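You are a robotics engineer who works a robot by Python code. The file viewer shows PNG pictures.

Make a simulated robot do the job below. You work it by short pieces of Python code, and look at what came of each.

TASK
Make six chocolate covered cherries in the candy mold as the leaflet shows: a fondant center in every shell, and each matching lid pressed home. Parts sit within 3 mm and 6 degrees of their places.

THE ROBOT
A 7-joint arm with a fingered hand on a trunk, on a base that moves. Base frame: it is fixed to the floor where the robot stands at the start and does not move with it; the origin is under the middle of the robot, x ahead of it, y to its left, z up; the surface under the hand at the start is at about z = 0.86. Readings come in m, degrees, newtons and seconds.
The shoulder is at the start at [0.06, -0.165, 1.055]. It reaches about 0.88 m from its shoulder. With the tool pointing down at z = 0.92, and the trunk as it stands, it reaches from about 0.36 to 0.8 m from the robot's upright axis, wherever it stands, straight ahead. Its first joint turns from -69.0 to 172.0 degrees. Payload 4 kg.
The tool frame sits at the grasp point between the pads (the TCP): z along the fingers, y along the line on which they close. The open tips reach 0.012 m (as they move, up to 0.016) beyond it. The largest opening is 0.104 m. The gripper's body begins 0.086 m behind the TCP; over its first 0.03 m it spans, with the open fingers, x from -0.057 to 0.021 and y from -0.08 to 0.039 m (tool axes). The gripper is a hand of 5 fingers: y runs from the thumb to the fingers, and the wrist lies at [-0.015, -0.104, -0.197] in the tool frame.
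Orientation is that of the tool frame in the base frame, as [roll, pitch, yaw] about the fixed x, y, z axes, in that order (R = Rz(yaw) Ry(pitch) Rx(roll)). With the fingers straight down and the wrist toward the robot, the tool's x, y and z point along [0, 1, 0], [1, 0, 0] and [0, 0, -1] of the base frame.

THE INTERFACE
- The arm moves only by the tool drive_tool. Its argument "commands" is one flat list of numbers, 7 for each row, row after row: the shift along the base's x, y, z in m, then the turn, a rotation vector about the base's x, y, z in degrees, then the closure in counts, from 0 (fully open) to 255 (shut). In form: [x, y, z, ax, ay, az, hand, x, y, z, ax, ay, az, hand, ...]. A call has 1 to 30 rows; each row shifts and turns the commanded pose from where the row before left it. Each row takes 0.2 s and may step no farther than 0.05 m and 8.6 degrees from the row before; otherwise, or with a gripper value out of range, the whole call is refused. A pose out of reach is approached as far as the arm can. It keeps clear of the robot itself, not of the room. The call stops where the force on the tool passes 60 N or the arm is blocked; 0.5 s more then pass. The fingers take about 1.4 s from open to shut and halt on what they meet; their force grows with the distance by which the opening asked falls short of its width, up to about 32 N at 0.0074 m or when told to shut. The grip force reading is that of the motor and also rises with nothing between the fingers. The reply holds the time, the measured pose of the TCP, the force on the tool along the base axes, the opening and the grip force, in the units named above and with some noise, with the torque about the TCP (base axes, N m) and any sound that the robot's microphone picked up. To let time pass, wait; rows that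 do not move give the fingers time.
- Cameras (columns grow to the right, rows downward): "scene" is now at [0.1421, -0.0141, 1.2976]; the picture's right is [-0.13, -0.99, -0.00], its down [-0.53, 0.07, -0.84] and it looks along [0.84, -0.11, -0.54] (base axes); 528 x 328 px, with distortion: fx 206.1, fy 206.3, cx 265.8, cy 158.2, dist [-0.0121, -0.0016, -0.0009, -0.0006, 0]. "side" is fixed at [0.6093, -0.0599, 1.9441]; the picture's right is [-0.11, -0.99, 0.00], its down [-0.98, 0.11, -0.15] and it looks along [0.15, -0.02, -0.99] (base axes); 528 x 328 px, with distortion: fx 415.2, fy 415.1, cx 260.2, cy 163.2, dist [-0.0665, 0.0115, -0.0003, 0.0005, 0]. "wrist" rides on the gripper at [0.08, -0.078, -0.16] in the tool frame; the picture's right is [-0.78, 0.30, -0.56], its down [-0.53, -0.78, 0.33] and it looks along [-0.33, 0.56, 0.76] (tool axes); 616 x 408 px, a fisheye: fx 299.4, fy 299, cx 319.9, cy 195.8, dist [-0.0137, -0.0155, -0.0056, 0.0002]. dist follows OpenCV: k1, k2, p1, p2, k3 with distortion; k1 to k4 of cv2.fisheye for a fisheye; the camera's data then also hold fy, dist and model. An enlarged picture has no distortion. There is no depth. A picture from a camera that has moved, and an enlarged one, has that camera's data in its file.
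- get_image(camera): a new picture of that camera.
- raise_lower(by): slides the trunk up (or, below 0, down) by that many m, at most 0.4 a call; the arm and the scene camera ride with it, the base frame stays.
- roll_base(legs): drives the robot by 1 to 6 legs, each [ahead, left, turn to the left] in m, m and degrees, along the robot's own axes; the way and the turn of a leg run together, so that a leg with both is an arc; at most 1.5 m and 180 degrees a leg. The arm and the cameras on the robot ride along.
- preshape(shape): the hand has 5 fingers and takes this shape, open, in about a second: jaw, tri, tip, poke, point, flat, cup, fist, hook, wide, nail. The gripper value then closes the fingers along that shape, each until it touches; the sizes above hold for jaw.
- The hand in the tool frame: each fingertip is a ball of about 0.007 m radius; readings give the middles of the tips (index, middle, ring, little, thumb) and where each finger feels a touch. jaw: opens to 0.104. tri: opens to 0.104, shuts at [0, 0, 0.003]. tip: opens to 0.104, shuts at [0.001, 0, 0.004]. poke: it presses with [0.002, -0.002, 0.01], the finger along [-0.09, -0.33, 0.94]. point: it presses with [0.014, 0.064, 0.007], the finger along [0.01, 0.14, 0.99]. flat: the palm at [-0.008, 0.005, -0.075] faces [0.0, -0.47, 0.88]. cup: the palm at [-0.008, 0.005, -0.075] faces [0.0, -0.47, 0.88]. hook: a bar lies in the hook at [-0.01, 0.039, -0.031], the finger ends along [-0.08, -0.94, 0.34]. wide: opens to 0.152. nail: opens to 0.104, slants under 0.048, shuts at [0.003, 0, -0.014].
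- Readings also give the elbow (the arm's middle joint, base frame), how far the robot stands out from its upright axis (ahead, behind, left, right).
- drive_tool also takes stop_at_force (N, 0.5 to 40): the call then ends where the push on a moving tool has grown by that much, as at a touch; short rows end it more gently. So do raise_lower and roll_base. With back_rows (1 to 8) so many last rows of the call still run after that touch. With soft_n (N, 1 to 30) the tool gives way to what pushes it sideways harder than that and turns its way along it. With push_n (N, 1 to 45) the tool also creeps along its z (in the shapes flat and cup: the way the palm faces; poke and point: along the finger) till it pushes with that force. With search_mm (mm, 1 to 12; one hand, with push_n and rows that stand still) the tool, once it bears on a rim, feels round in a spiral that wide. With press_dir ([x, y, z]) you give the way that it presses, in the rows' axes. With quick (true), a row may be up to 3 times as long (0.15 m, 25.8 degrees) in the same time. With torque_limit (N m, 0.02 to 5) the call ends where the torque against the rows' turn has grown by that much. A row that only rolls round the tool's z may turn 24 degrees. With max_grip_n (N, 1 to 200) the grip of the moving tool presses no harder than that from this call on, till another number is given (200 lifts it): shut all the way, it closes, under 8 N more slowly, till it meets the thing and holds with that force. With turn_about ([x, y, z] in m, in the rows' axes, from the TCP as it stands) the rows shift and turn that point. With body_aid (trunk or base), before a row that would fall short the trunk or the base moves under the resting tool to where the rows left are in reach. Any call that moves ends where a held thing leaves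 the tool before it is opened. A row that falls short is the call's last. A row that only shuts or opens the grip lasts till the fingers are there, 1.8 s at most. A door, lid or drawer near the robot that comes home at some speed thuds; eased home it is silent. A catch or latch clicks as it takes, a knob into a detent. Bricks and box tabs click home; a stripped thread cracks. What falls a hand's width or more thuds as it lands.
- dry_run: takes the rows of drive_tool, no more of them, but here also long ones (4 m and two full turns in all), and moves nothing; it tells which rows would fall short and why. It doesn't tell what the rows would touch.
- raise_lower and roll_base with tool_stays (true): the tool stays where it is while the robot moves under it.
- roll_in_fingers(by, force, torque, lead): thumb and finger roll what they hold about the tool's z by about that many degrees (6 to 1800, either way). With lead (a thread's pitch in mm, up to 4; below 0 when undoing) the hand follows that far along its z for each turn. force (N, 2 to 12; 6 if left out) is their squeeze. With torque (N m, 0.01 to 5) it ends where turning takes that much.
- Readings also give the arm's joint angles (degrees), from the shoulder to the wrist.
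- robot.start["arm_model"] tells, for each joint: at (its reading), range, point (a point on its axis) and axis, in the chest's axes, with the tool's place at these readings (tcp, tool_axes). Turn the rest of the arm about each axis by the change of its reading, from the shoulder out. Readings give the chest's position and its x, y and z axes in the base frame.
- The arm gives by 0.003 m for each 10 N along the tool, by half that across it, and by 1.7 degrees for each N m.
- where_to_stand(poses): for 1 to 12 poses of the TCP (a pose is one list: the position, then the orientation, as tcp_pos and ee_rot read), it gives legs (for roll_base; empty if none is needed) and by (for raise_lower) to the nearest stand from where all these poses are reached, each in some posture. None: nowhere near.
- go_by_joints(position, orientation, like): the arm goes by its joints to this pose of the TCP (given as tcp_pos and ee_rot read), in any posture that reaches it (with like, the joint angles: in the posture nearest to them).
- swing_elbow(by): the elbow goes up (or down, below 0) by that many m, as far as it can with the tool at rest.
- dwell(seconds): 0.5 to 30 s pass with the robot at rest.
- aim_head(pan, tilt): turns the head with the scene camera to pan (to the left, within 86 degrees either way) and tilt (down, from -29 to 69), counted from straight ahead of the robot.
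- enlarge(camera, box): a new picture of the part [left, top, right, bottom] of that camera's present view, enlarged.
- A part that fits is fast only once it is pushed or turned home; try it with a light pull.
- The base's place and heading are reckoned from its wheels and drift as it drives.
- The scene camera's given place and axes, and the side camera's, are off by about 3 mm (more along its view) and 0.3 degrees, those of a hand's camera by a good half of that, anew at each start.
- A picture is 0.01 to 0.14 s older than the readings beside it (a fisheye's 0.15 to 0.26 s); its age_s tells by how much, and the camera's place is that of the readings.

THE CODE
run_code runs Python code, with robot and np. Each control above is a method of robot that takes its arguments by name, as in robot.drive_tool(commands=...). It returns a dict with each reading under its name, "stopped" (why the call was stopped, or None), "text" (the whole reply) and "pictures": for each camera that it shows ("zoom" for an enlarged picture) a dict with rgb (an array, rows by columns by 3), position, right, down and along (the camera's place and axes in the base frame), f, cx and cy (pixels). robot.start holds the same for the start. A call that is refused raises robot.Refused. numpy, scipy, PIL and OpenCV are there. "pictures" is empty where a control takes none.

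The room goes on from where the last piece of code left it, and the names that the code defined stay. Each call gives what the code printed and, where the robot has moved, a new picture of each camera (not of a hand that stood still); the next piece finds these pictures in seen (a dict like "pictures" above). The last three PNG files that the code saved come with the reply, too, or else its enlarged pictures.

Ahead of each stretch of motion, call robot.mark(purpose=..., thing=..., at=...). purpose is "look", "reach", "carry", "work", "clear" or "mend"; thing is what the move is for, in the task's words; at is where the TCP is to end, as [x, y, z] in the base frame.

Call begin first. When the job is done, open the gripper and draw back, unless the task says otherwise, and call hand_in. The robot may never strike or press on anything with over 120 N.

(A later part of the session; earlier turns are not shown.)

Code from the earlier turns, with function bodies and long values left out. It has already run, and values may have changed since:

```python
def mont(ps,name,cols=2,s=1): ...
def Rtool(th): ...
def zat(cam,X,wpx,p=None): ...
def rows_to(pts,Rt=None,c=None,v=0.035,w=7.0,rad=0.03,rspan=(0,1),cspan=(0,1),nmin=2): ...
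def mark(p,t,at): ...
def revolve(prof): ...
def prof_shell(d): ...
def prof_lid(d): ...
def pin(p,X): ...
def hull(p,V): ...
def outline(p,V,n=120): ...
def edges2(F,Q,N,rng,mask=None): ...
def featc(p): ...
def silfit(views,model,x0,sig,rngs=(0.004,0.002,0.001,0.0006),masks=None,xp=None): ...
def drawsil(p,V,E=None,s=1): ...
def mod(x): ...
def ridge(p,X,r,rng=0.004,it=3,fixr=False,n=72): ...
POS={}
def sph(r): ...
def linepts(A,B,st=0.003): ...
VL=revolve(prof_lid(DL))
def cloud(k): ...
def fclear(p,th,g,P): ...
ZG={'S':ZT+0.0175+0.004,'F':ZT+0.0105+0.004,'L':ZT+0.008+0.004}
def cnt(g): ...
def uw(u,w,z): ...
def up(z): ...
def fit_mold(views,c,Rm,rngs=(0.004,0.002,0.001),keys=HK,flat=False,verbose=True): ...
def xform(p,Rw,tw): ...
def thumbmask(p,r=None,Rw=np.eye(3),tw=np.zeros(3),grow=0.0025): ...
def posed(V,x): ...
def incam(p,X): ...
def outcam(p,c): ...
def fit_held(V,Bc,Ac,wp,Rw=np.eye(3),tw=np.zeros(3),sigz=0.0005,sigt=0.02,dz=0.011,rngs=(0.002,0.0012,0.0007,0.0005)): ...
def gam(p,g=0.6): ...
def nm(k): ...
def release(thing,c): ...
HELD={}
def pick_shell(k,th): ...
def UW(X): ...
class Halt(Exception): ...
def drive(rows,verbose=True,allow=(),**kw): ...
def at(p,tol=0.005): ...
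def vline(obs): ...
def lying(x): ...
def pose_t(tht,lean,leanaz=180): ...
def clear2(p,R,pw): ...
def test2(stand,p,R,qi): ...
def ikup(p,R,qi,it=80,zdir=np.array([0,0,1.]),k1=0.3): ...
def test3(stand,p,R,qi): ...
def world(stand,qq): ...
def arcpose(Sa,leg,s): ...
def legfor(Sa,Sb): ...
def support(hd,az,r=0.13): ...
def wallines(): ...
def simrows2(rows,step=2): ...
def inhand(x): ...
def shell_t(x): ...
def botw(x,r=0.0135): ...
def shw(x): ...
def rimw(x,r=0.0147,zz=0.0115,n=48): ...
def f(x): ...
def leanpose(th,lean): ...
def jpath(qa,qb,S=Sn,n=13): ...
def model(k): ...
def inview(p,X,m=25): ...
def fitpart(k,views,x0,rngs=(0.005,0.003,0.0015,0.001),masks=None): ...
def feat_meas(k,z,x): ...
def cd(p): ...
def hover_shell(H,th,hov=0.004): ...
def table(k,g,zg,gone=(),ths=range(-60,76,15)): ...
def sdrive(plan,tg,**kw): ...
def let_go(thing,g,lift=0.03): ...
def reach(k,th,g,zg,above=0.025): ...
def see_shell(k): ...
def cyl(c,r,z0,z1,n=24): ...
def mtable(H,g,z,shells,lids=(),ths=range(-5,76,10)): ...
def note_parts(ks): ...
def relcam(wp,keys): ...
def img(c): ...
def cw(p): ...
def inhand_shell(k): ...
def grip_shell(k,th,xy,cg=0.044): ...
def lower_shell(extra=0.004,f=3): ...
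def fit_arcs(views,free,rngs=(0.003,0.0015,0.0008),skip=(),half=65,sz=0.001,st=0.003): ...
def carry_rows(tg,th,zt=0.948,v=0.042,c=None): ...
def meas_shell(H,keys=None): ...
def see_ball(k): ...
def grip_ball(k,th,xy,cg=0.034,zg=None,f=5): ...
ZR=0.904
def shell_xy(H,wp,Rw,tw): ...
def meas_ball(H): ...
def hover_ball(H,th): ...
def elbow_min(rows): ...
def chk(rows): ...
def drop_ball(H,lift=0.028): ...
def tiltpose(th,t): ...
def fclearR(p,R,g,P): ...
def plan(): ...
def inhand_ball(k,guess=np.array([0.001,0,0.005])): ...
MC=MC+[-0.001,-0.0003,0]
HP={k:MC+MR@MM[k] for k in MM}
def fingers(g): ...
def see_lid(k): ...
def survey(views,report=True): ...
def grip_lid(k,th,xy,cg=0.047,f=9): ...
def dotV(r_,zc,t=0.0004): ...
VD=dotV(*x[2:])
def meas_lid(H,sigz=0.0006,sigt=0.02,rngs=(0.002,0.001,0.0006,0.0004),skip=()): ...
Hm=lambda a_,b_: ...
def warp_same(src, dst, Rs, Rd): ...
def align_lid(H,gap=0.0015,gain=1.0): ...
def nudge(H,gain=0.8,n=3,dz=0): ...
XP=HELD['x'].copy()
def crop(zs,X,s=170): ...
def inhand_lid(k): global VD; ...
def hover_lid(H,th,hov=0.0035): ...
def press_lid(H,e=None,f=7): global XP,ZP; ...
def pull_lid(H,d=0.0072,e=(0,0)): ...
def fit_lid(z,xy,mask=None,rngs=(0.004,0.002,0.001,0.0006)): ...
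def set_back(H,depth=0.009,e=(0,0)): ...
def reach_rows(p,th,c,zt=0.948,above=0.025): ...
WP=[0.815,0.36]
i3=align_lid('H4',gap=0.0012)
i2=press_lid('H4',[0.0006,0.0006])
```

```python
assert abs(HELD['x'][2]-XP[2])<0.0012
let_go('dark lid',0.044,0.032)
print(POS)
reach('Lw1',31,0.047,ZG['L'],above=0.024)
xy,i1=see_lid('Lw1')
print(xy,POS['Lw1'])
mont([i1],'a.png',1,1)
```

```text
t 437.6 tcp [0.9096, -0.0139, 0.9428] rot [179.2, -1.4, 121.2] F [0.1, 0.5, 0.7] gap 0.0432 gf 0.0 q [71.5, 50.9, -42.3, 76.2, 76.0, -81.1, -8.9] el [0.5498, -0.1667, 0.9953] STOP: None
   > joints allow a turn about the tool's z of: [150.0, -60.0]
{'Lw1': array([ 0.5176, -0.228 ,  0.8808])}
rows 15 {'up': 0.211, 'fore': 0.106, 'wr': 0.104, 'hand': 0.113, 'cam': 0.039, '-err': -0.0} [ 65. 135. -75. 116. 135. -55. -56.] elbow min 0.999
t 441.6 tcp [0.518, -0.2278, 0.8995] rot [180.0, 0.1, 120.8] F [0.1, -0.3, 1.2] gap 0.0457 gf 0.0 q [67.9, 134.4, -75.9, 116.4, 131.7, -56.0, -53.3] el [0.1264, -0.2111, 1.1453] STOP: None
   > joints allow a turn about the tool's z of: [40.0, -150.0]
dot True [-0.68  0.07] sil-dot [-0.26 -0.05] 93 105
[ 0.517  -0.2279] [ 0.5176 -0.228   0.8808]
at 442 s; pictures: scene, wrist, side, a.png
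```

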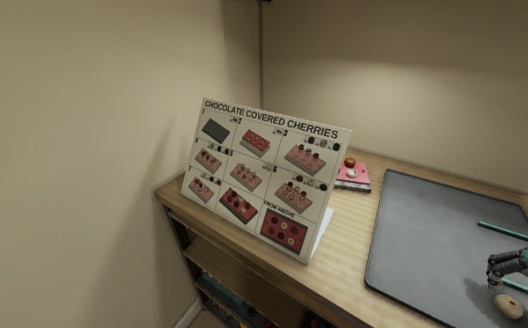

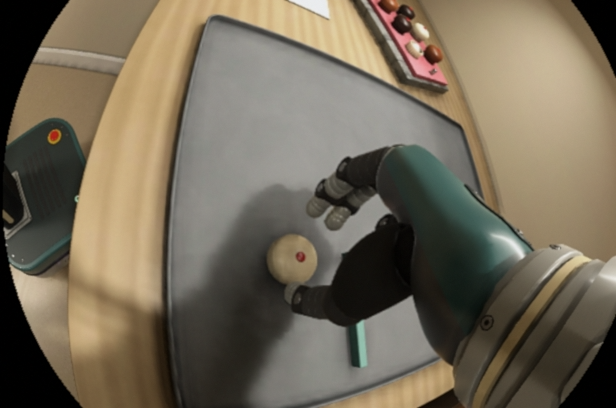

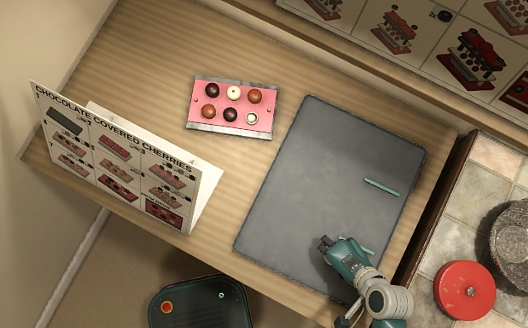

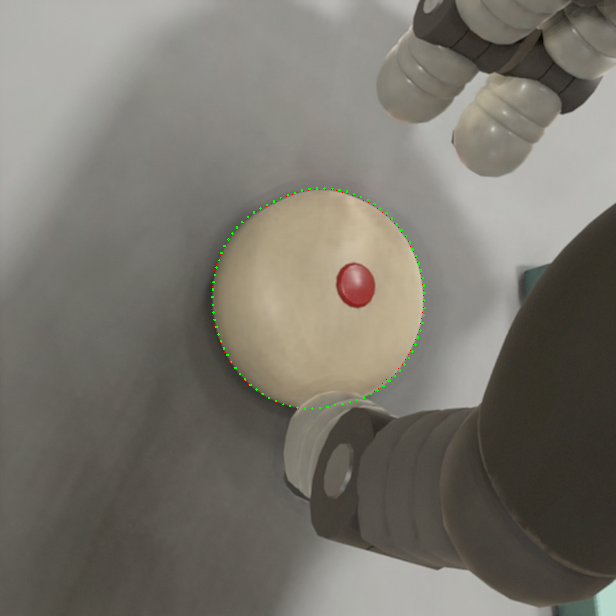

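```python
i2=grip_lid('Lw1',31,xy)
print(HELD['inh'])
mont([i2],'a.png',1,1)
```

```text
t 442.8 tcp [0.517, -0.2288, 0.8775] rot [180.0, 0.0, 120.8] F [0.4, -0.4, -0.2] gap 0.0457 gf 0.1 q [68.7, 133.7, -80.3, 116.8, 130.3, -53.0, -54.9] el [0.1332, -0.2104, 1.1369] STOP: None
   > joints allow a turn about the tool's z of: [40.0, -150.0]
t 444.3 tcp [0.5171, -0.2288, 0.8778] rot [180.0, 0.1, 120.8] F [0.0, 0.7, 0.3] gap 0.0328 gf 9.1 q [68.7, 133.7, -80.3, 116.8, 130.3, -53.0, -54.9] el [0.1332, -0.2104, 1.1369] STOP: None
   > mean force: [0.27, 0.09, 0.18]
   > touch: [[0.0066, 0.0182, 0.0036], [-0.0082, 0.0184, 0.0044], -, -, [-0.0002, -0.0187, 0.004]]
   > joints allow a turn about the tool's z of: [40.0, -150.0]
dot True [ 1.73 -0.38] sil-dot [-0.47  0.09] 85 101
joint-dot [-0.43  0.12] [ 3.69 17.92  0.11] 203 221
in hand [ 0.131   0.9856 14.4197]
[0.0001 0.001  0.0144]
at 444 s; pictures: scene, wrist, side, a.png
```

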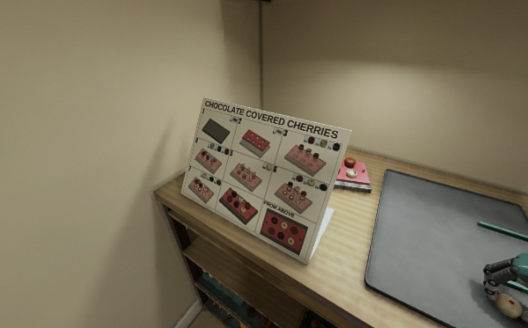

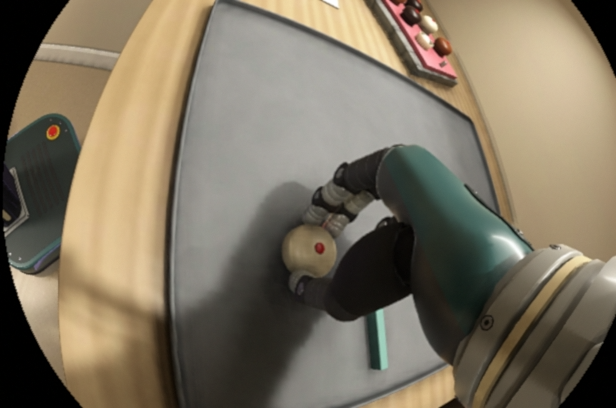

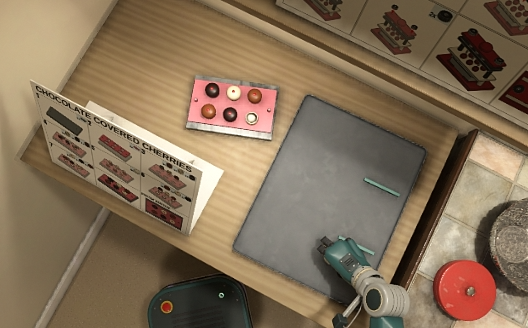

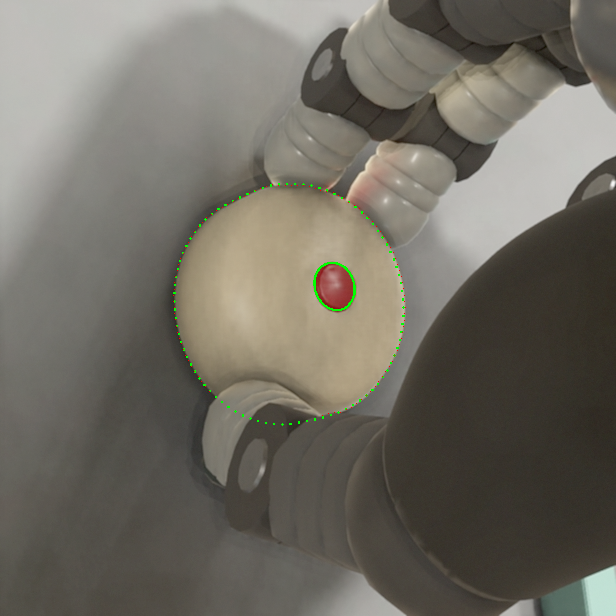

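```python
POS.pop('Lw1')
im=hover_lid('H2',31)
mont([im],'a.png',1,1)
```

```text
rows 18 {'up': 0.224, 'fore': 0.138, 'wr': 0.133, 'hand': 0.141, 'cam': 0.064, '-err': -0.0} [ 63.  53. -31.  76.  73. -84. -16.] elbow min 0.973
t 449.0 tcp [0.8929, -0.068, 0.9208] rot [-179.7, 0.0, 120.8] F [-0.3, -0.5, 0.4] gap 0.0299 gf 6.3 q [64.4, 55.2, -35.2, 76.9, 75.7, -82.0, -14.8] el [0.5253, -0.1855, 0.9815] STOP: None
   > touch: [[0.0074, 0.0168, 0.004], [-0.0079, 0.0174, 0.004], -, -, [-0.0015, -0.0177, 0.0049]]
   > joints allow a turn about the tool's z of: [160.0, -60.0]
arcs [ 0.06 -0.17 -0.72] [ 0.   -0.03 -0.13] 111 152 {'H1': (13, 0.06), 'H2': (17, 0.07), 'H3': (26, 0.1), 'H4': (20, -0.12), 'H5': (43, -0.0), 'H6': (33, 0.07)}
cam shift at tcp [0.0612 0.0765 0.7454]
lid moved in hand [-0.31 -0.67 -0.37] tilt [ 1.29 -1.8 ] 198 218 ERR mm [0.69 1.05] over rim 3.15 tcp z 0.9219
at 449 s; pictures: scene, wrist, side, a.png
```

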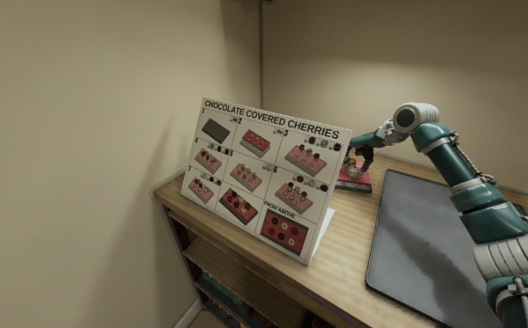

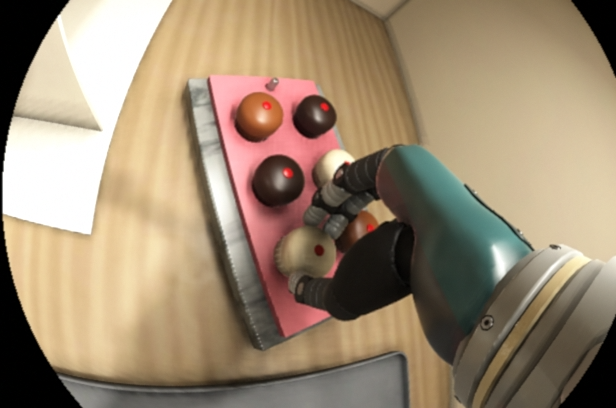

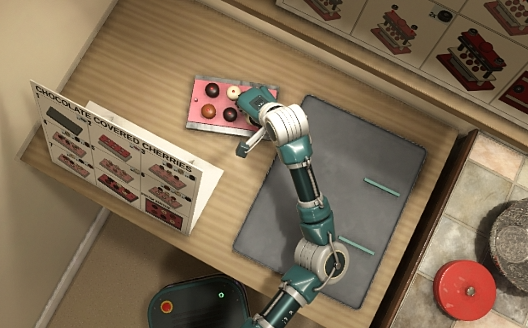

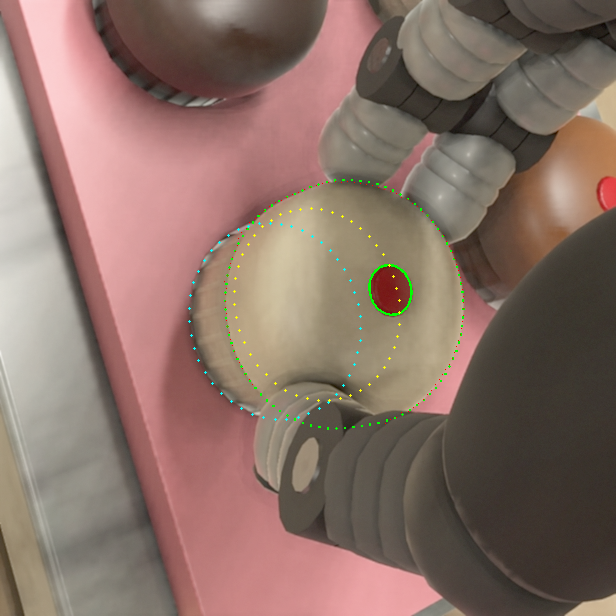

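```python
HELD['err']*=[0.7,0.6]
im=align_lid('H2',gap=0.0012)
mont([im],'a.png',1,1)
```

```text
t 449.9 tcp [0.8936, -0.0666, 0.9193] rot [-177.2, -0.1, 121.4] F [-0.5, 0.6, 0.0] gap 0.0311 gf 6.3 q [66.1, 53.8, -36.6, 75.1, 74.8, -84.3, -15.3] el [0.5322, -0.1802, 0.9844] STOP: None
   > touch: [[0.0072, 0.0171, 0.0042], [-0.0079, 0.0184, 0.0044], -, -, [-0.0013, -0.0184, 0.0059]]
   > joints allow a turn about the tool's z of: [160.0, -60.0]
arcs [ 0.47 -0.28 -0.87] [-0.06  0.    0.04] 112 142 {'H1': (13, -0.09), 'H2': (18, 0.1), 'H3': (23, 0.24), 'H4': (19, 0.01), 'H5': (38, 0.0), 'H6': (31, 0.03)}
cam shift at tcp [-0.4957  0.2757  0.8159]
lid moved in hand [ 0.48 -0.33 -0.05] tilt [0.31 0.67] 202 220 ERR mm [ 0.21 -0.22] over rim 1.54 tcp z 0.9201
at 450 s; pictures: scene, wrist, side, a.png
```

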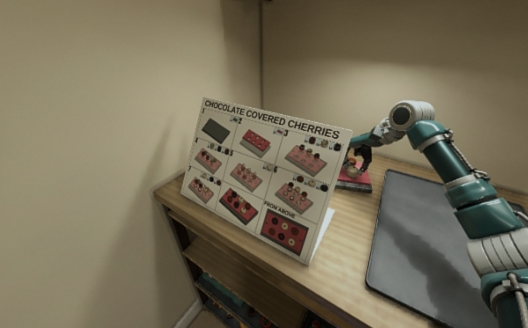

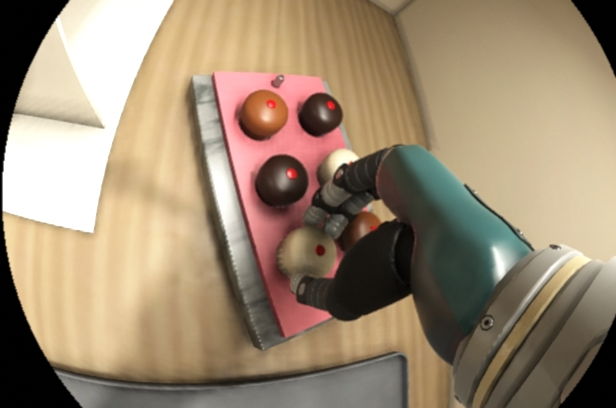

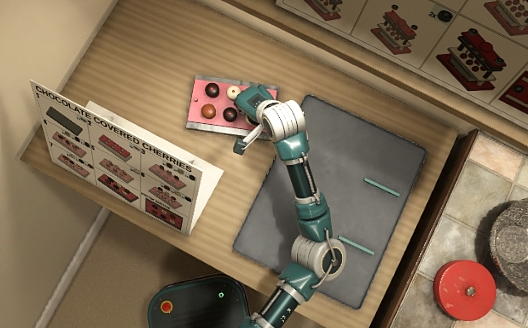

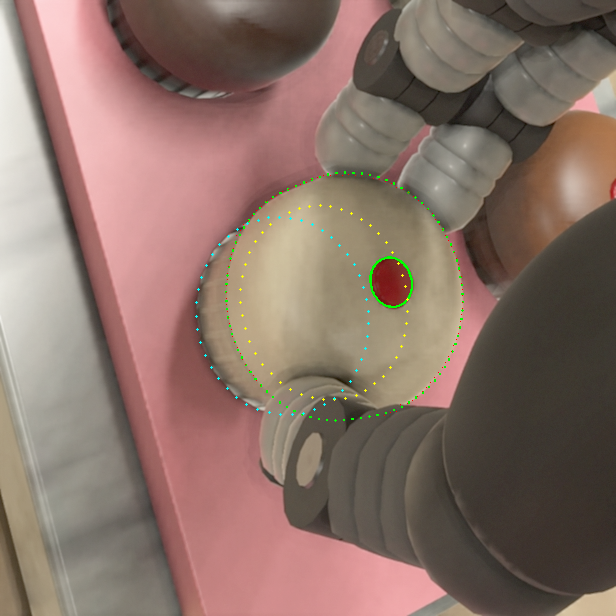

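```python
im=press_lid('H2',e=HELD['err']*0.5)
print('snap',HELD['snap'])
mont([im],'a.png',1,1)
```

```text
t 452.4 tcp [0.8943, -0.0666, 0.9133] rot [-177.5, 0.0, 121.3] F [-0.7, -0.4, 2.6] gap 0.032 gf 9.0 q [65.1, 53.8, -36.4, 75.2, 74.7, -83.4, -15.5] el [0.5296, -0.1774, 0.982] STOP: stopped in row 9: the force on the tool changed by as much as was asked; the commanded pose now lies on the row's line, as far along as the tool got
   > touch: [[0.0068, 0.0176, 0.0034], [-0.0082, 0.0185, 0.0044], -, -, [-0.0018, -0.0191, 0.0046]]
   > joints allow a turn about the tool's z of: [160.0, -60.0]
   > heard: snap
   > stopped in row 9: the force on the tool changed by as much as was asked; the commanded pose now lies on the row's line, as far along as the tool got
arcs [ 0.02  0.09 -0.29] [-0.    0.01 -0.02] 100 137 {'H1': (16, -0.08), 'H2': (16, 0.19), 'H3': (24, 0.3), 'H4': (19, -0.03), 'H5': (34, 0.01), 'H6': (28, 0.03)}
cam shift at tcp [-0.0043 -0.1063  0.2811]
lid moved in hand [ 0.7  -0.73  0.21] tilt [-0.01 -0.46] 204 220 ERR mm [-0.28  0.2 ] over rim -5.03 tcp z 0.9137
snap True
at 452 s; pictures: scene, wrist, side, a.png
```

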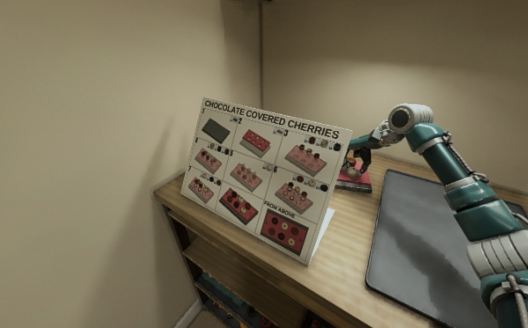

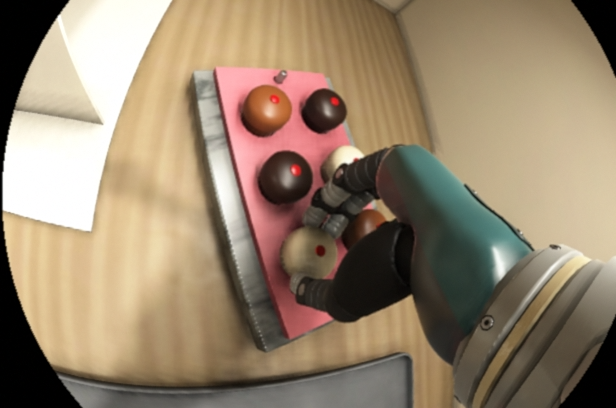

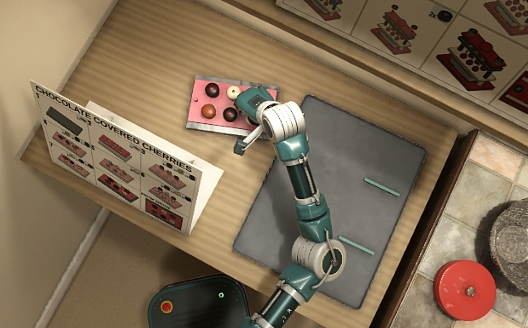

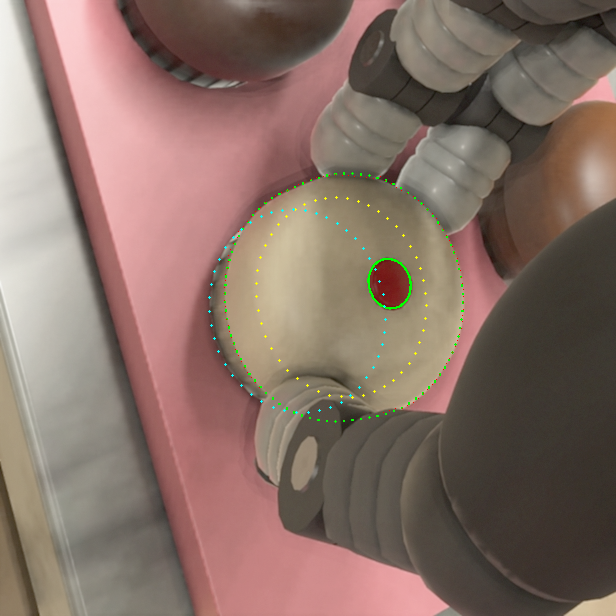

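```python
pull_lid('H2',d=0.0066)
```

```text
t 453.3 tcp [0.8932, -0.0669, 0.9185] rot [-177.4, -0.1, 121.2] F [0.4, -0.3, 0.5] gap 0.0318 gf 8.7 q [65.7, 53.8, -36.3, 75.2, 74.8, -84.1, -15.4] el [0.534, -0.1752, 0.9839] STOP: None
   > touch: [[0.0068, 0.0172, 0.0037], [-0.0078, 0.0177, 0.0044], -, -, [-0.002, -0.0179, 0.0047]]
   > joints allow a turn about the tool's z of: [160.0, -60.0]
arcs [0.08 0.42 0.08] [-0.03 -0.02 -0.07] 97 138 {'H1': (14, -0.15), 'H2': (17, 0.11), 'H3': (25, 0.4), 'H4': (19, -0.06), 'H5': (34, -0.02), 'H6': (29, 0.02)}
cam shift at tcp [-0.0104 -0.498  -0.0932]
lid moved in hand [ 0.57 -0.67  0.08] tilt [ 0.09 -0.45] 207 221 ERR mm [0.19 0.45] over rim 0.13 tcp z 0.9188
rise [-0.468  -0.2549  5.1591] from hole centre [-0.3232 -0.1301]
at 453 s; pictures: scene, wrist, side, a.png
```

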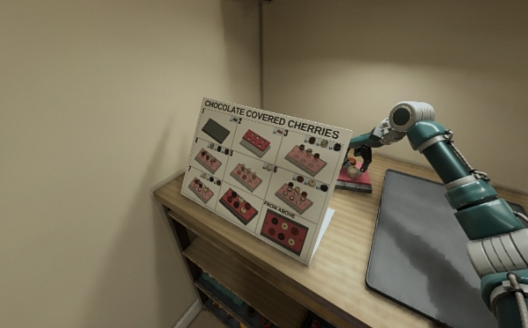

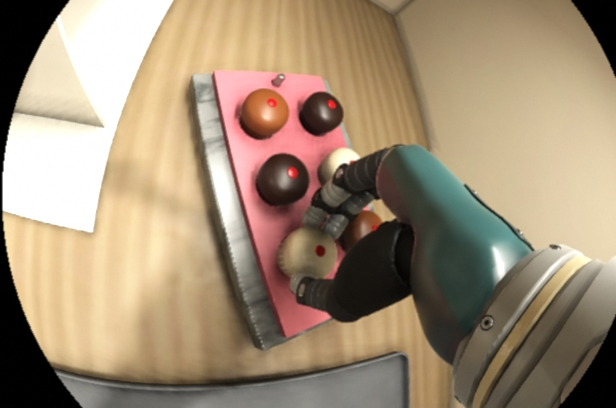

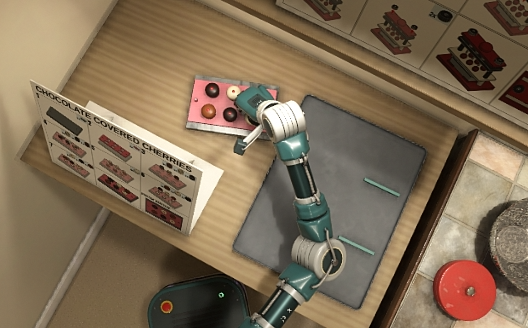

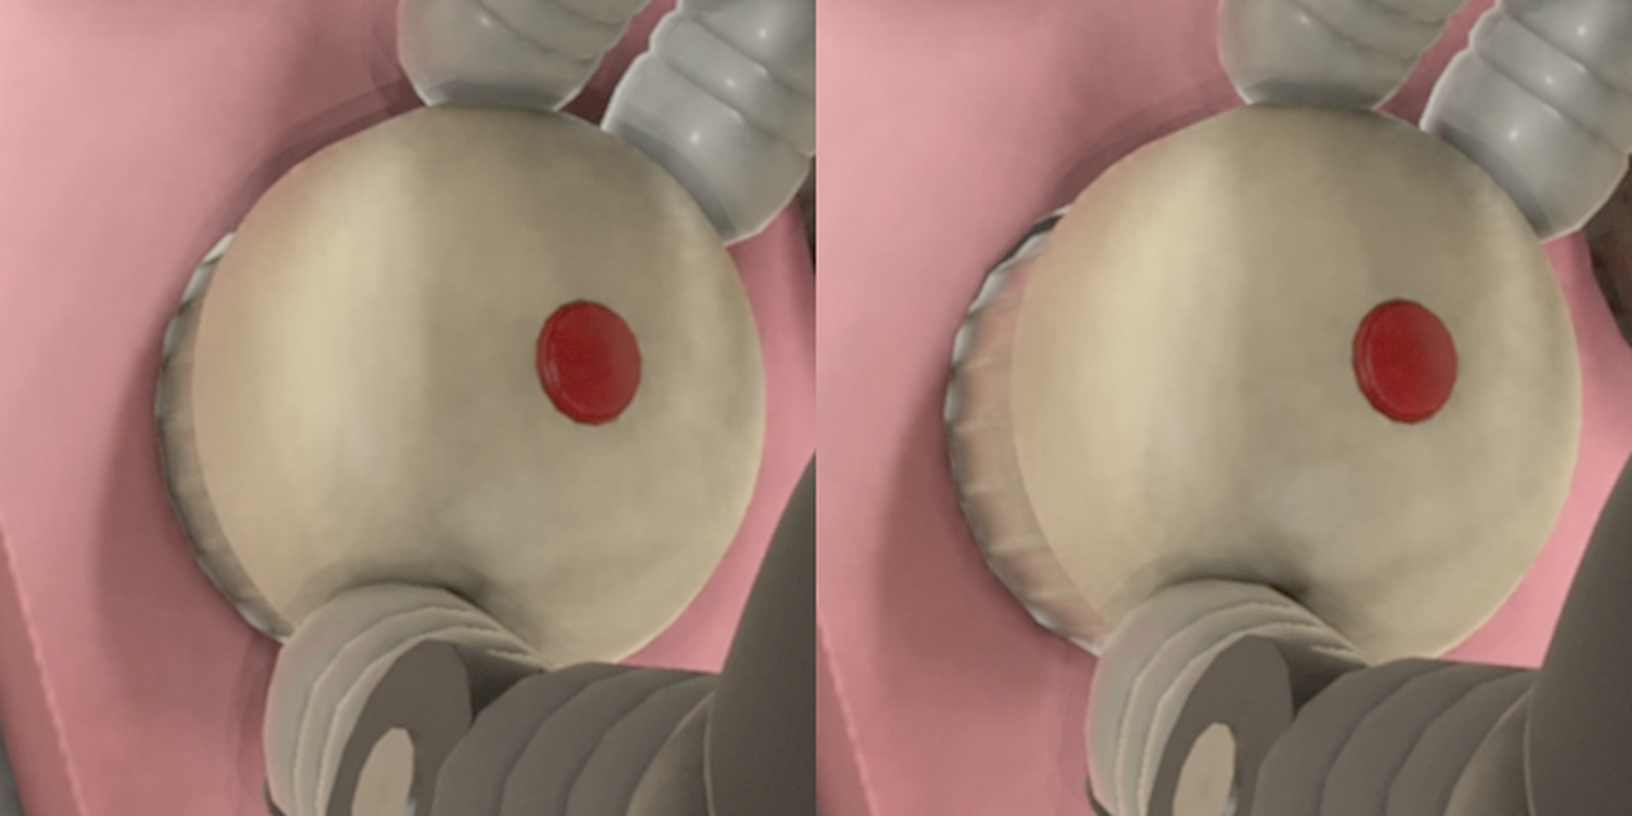

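```python
ZPULL=HELD['zs']
im=set_back('H2',0.009)
print(HELD['x'],XP)
mont([im],'a.png',1,1)
```

```text
t 455.1 tcp [0.8933, -0.0666, 0.9117] rot [-177.4, -0.1, 121.2] F [0.9, -1.2, 1.0] gap 0.0325 gf 7.8 q [65.1, 53.8, -36.2, 75.4, 74.7, -83.5, -15.4] el [0.5324, -0.18, 0.9812] STOP: stopped in row 5: the force on the tool changed by as much as was asked; the commanded pose now lies on the row's line, as far along as the tool got
   > touch: [[0.0071, 0.0173, 0.0041], [-0.0083, 0.0181, 0.0038], -, -, [0.0, -0.0178, 0.0054]]
   > joints allow a turn about the tool's z of: [160.0, -60.0]
   > stopped in row 5: the force on the tool changed by as much as was asked; the commanded pose now lies on the row's line, as far along as the tool got
arcs [-0.01 -0.7  -1.15] [-0.06  0.01  0.  ] 108 142 {'H1': (16, -0.11), 'H2': (16, 0.23), 'H3': (24, -0.07), 'H4': (19, -0.11), 'H5': (37, 0.02), 'H6': (30, 0.04)}
cam shift at tcp [0.0058 0.6789 1.0924]
lid moved in hand [ 0.6  -0.49  0.15] tilt [-0.01 -0.74] 207 221 ERR mm [-0.1  -0.36] over rim -5.08 tcp z 0.9132
from hole centre [-0.0319  0.6853]
[ 0.8943 -0.0672  0.8989 -0.0002 -0.0129] [ 0.8945 -0.0677  0.899  -0.0002 -0.0081]
at 455 s; pictures: scene, wrist, side, a.png
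```

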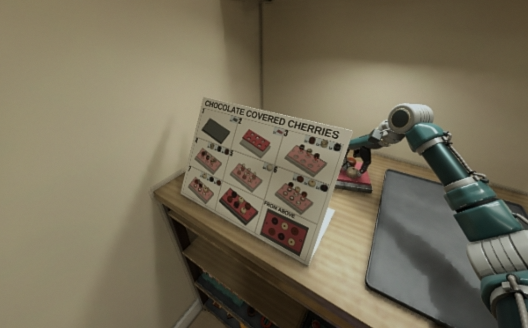

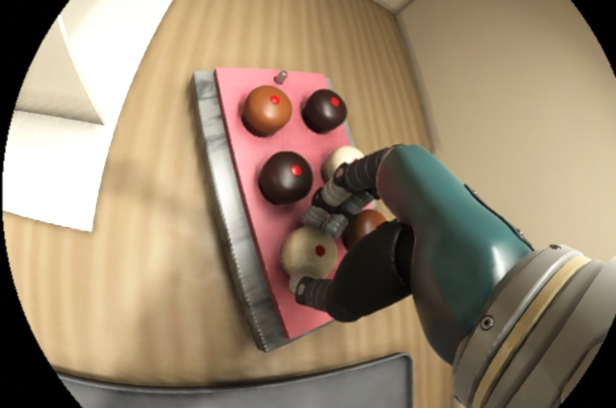

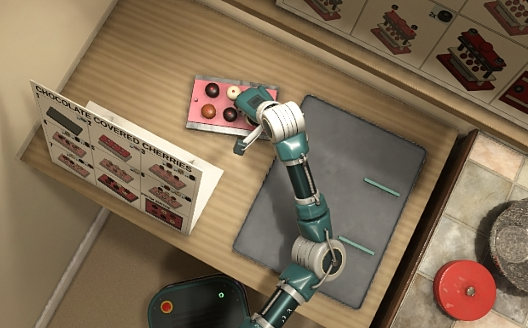

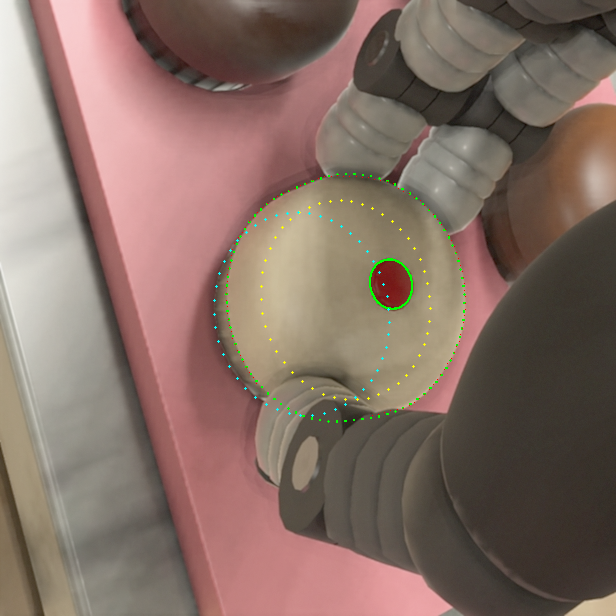

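```python
assert abs(HELD['x'][2]-XP[2])<0.0012
let_go('white lid',0.044,0.032)
r=robot.enlarge(camera='scene',box=[175,90,360,270])
from PIL import Image
Image.fromarray(r['pictures']['zoom']['rgb']).resize((1100,1070),Image.LANCZOS).save('leaf.png')
```

```text
t 457.4 tcp [0.893, -0.0663, 0.9452] rot [-177.5, -0.1, 121.3] F [-0.5, -0.2, -1.3] gap 0.0437 gf 0.2 q [69.3, 52.9, -36.1, 74.0, 74.4, -87.3, -15.2] el [0.5388, -0.1738, 0.9914] STOP: None
   > joints allow a turn about the tool's z of: [160.0, -60.0]
at 457 s; pictures: scene, wrist, side, leaf.png
```

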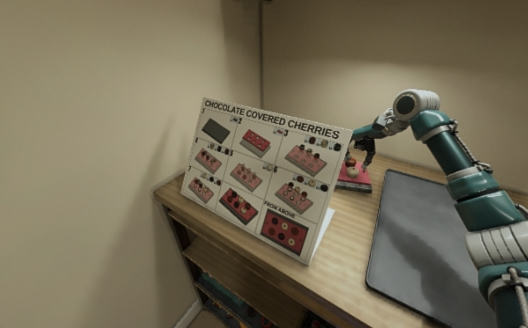

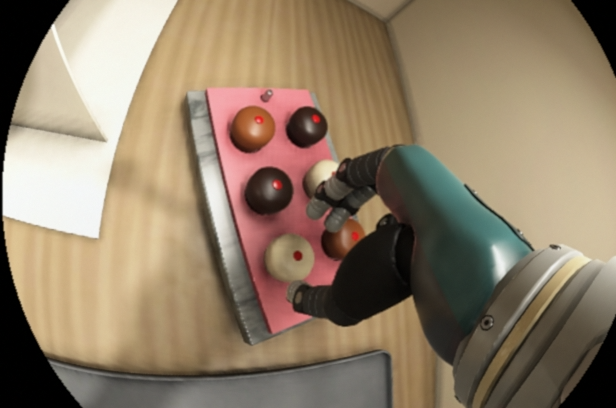

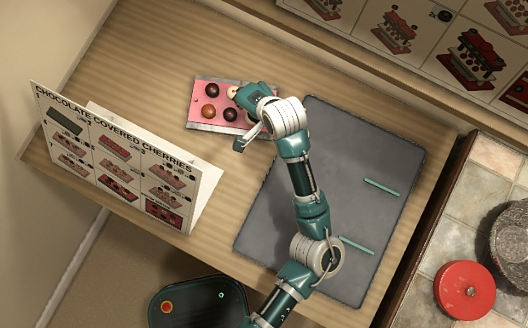

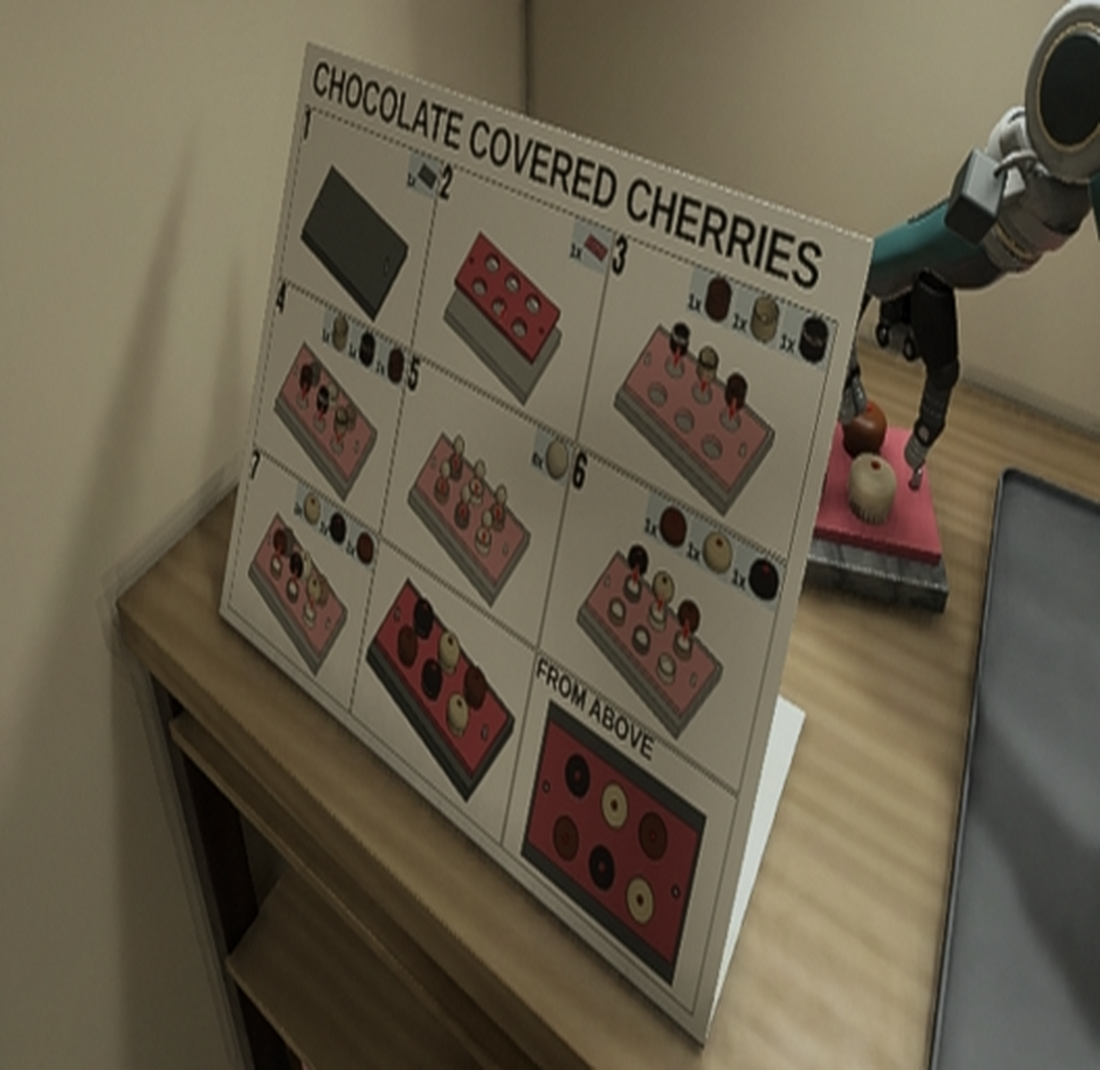

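```python
wp=img('wrist');Rw,tw=relcam(wp,[]);ims=[]
for H in ['H2','H4','H6','H5']:
    B=np.r_[HP[H][:2],0.899]
    zs=xform(cw(zat('wrist',(B+[0,0,0.005]-tw)@Rw,110,wp)),Rw,tw)
    x,inf=silfit([zs,zs],lambda x:[posed(VL,x),posed(VD,x)],[*B,0,0],[.003,.003,0.002,0.05,0.05],rngs=(0.002,0.001,0.0006,0.0004),masks=[thumbmask(zs,None,Rw,tw),None])
    print(H,'off mm',((x[:2]-HP[H][:2])*1e3).round(2),'over rim',round((x[2]-ZR)*1e3,2),'tilt',np.degrees(x[3:]).round(1),inf['inl'],inf['n'])
    ims.append(drawsil(gam(zs,0.6),[posed(VL,x),posed(VD,x)],inf['E'][0],1))
mont(ims,'a.png',2,0.9)
tgt=np.array([0.70,-0.20,1.02])
rows=rows_to([up(0.965),uw(*WP,0.985),tgt],Rtool(31),0,v=0.045,rad=0.05,rspan=(0.2,0.88),cspan=(0.25,0.9))
print(uw(*WP,0.985));chk(rows)
print(robot.dry_run(commands=[float(v) for v in rows.ravel()])['text'])
```

```text
arcs [ 0.96  0.23 -0.14] [ 0.02 -0.09 -0.09] 138 182 {'H1': (35, -0.04), 'H2': (18, 0.27), 'H3': (30, 0.15), 'H4': (24, 0.06), 'H5': (42, -0.04), 'H6': (33, 0.05)}
cam shift at tcp [-0.7983 -0.279   0.2245]
H2 off mm [-0.68  0.56] over rim -3.75 tilt [-0.2 -0.3] 221 230
H4 off mm [0.1  0.25] over rim -4.92 tilt [0.  0.4] 186 240
H6 off mm [0.54 0.81] over rim -4.16 tilt [0.3 0.2] 200 240
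H5 off mm [0.96 0.79] over rim -4.83 tilt [ 0.2 -0.5] 137 240
[ 0.875 -0.168  0.985]
rows 9 {'up': 0.217, 'fore': 0.134, 'wr': 0.134, 'hand': 0.14, 'cam': 0.063, '-err': -0.0} [ 49.  99. -27.  94. 114. -78. -25.] elbow min 0.999
every row is in reach
fingertips at the last pose, as now bent (base frame): [[0.721, -0.178, 1.016], [0.73, -0.194, 1.016], [0.707, -0.226, 1.075], [0.711, -0.236, 1.082], [0.675, -0.217, 1.017]]
at 457 s; pictures: scene, wrist, side, a.png
```

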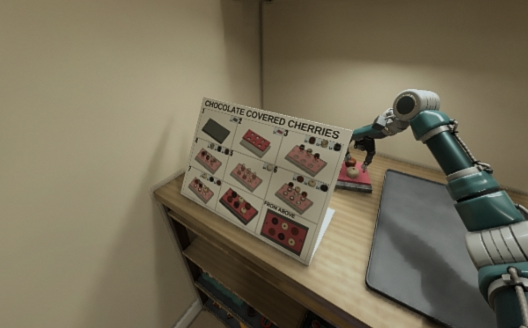

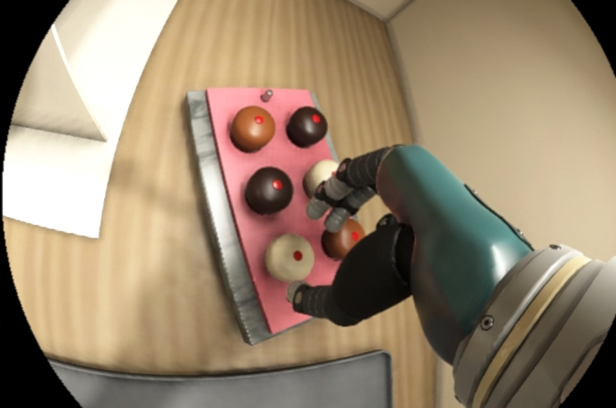

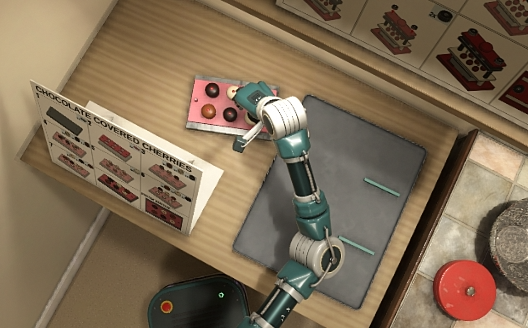

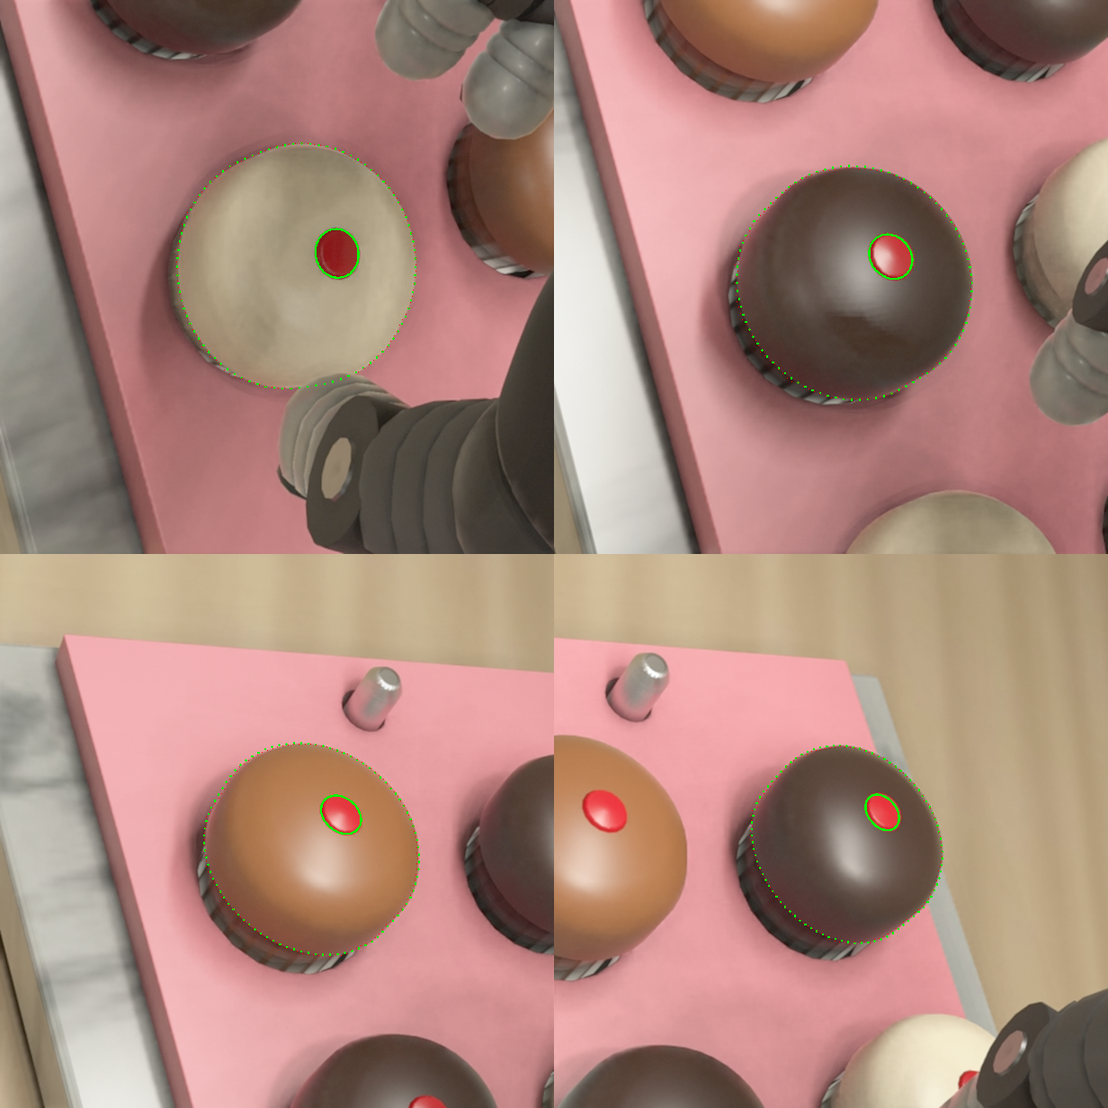

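```python
mark('clear','candy mold',tgt)
drive(rows);at(tgt,0.01)
zs_=zat('side',MC,110)
Image.fromarray(zs_['rgb']).resize((1056,656),Image.LANCZOS).save('side_final.png')
wp=img('wrist');zw=zat('wrist',MC+[0,0,0.01],150,wp)
Image.fromarray(zw['rgb']).resize((zw['rgb'].shape[1]*2,zw['rgb'].shape[0]*2),Image.LANCZOS).save('wrist_final.png')
zc=zat('scene',MC+[0,-0.03,0.01],60)
Image.fromarray(zc['rgb']).resize((1056,656),Image.LANCZOS).save('scene_final.png')
```

```text
t 459.6 tcp [0.7007, -0.2024, 1.0188] rot [179.8, 0.1, 120.8] F [-0.8, 0.4, -0.8] gap 0.1038 gf 0.0 q [49.9, 98.8, -27.4, 93.7, 112.8, -78.3, -24.3] el [0.3198, -0.2708, 1.0943] STOP: None
   > joints allow a turn about the tool's z of: [220.0, -50.0]
at 460 s; pictures: scene, wrist, side, side_final.png, wrist_final.png, scene_final.png
```

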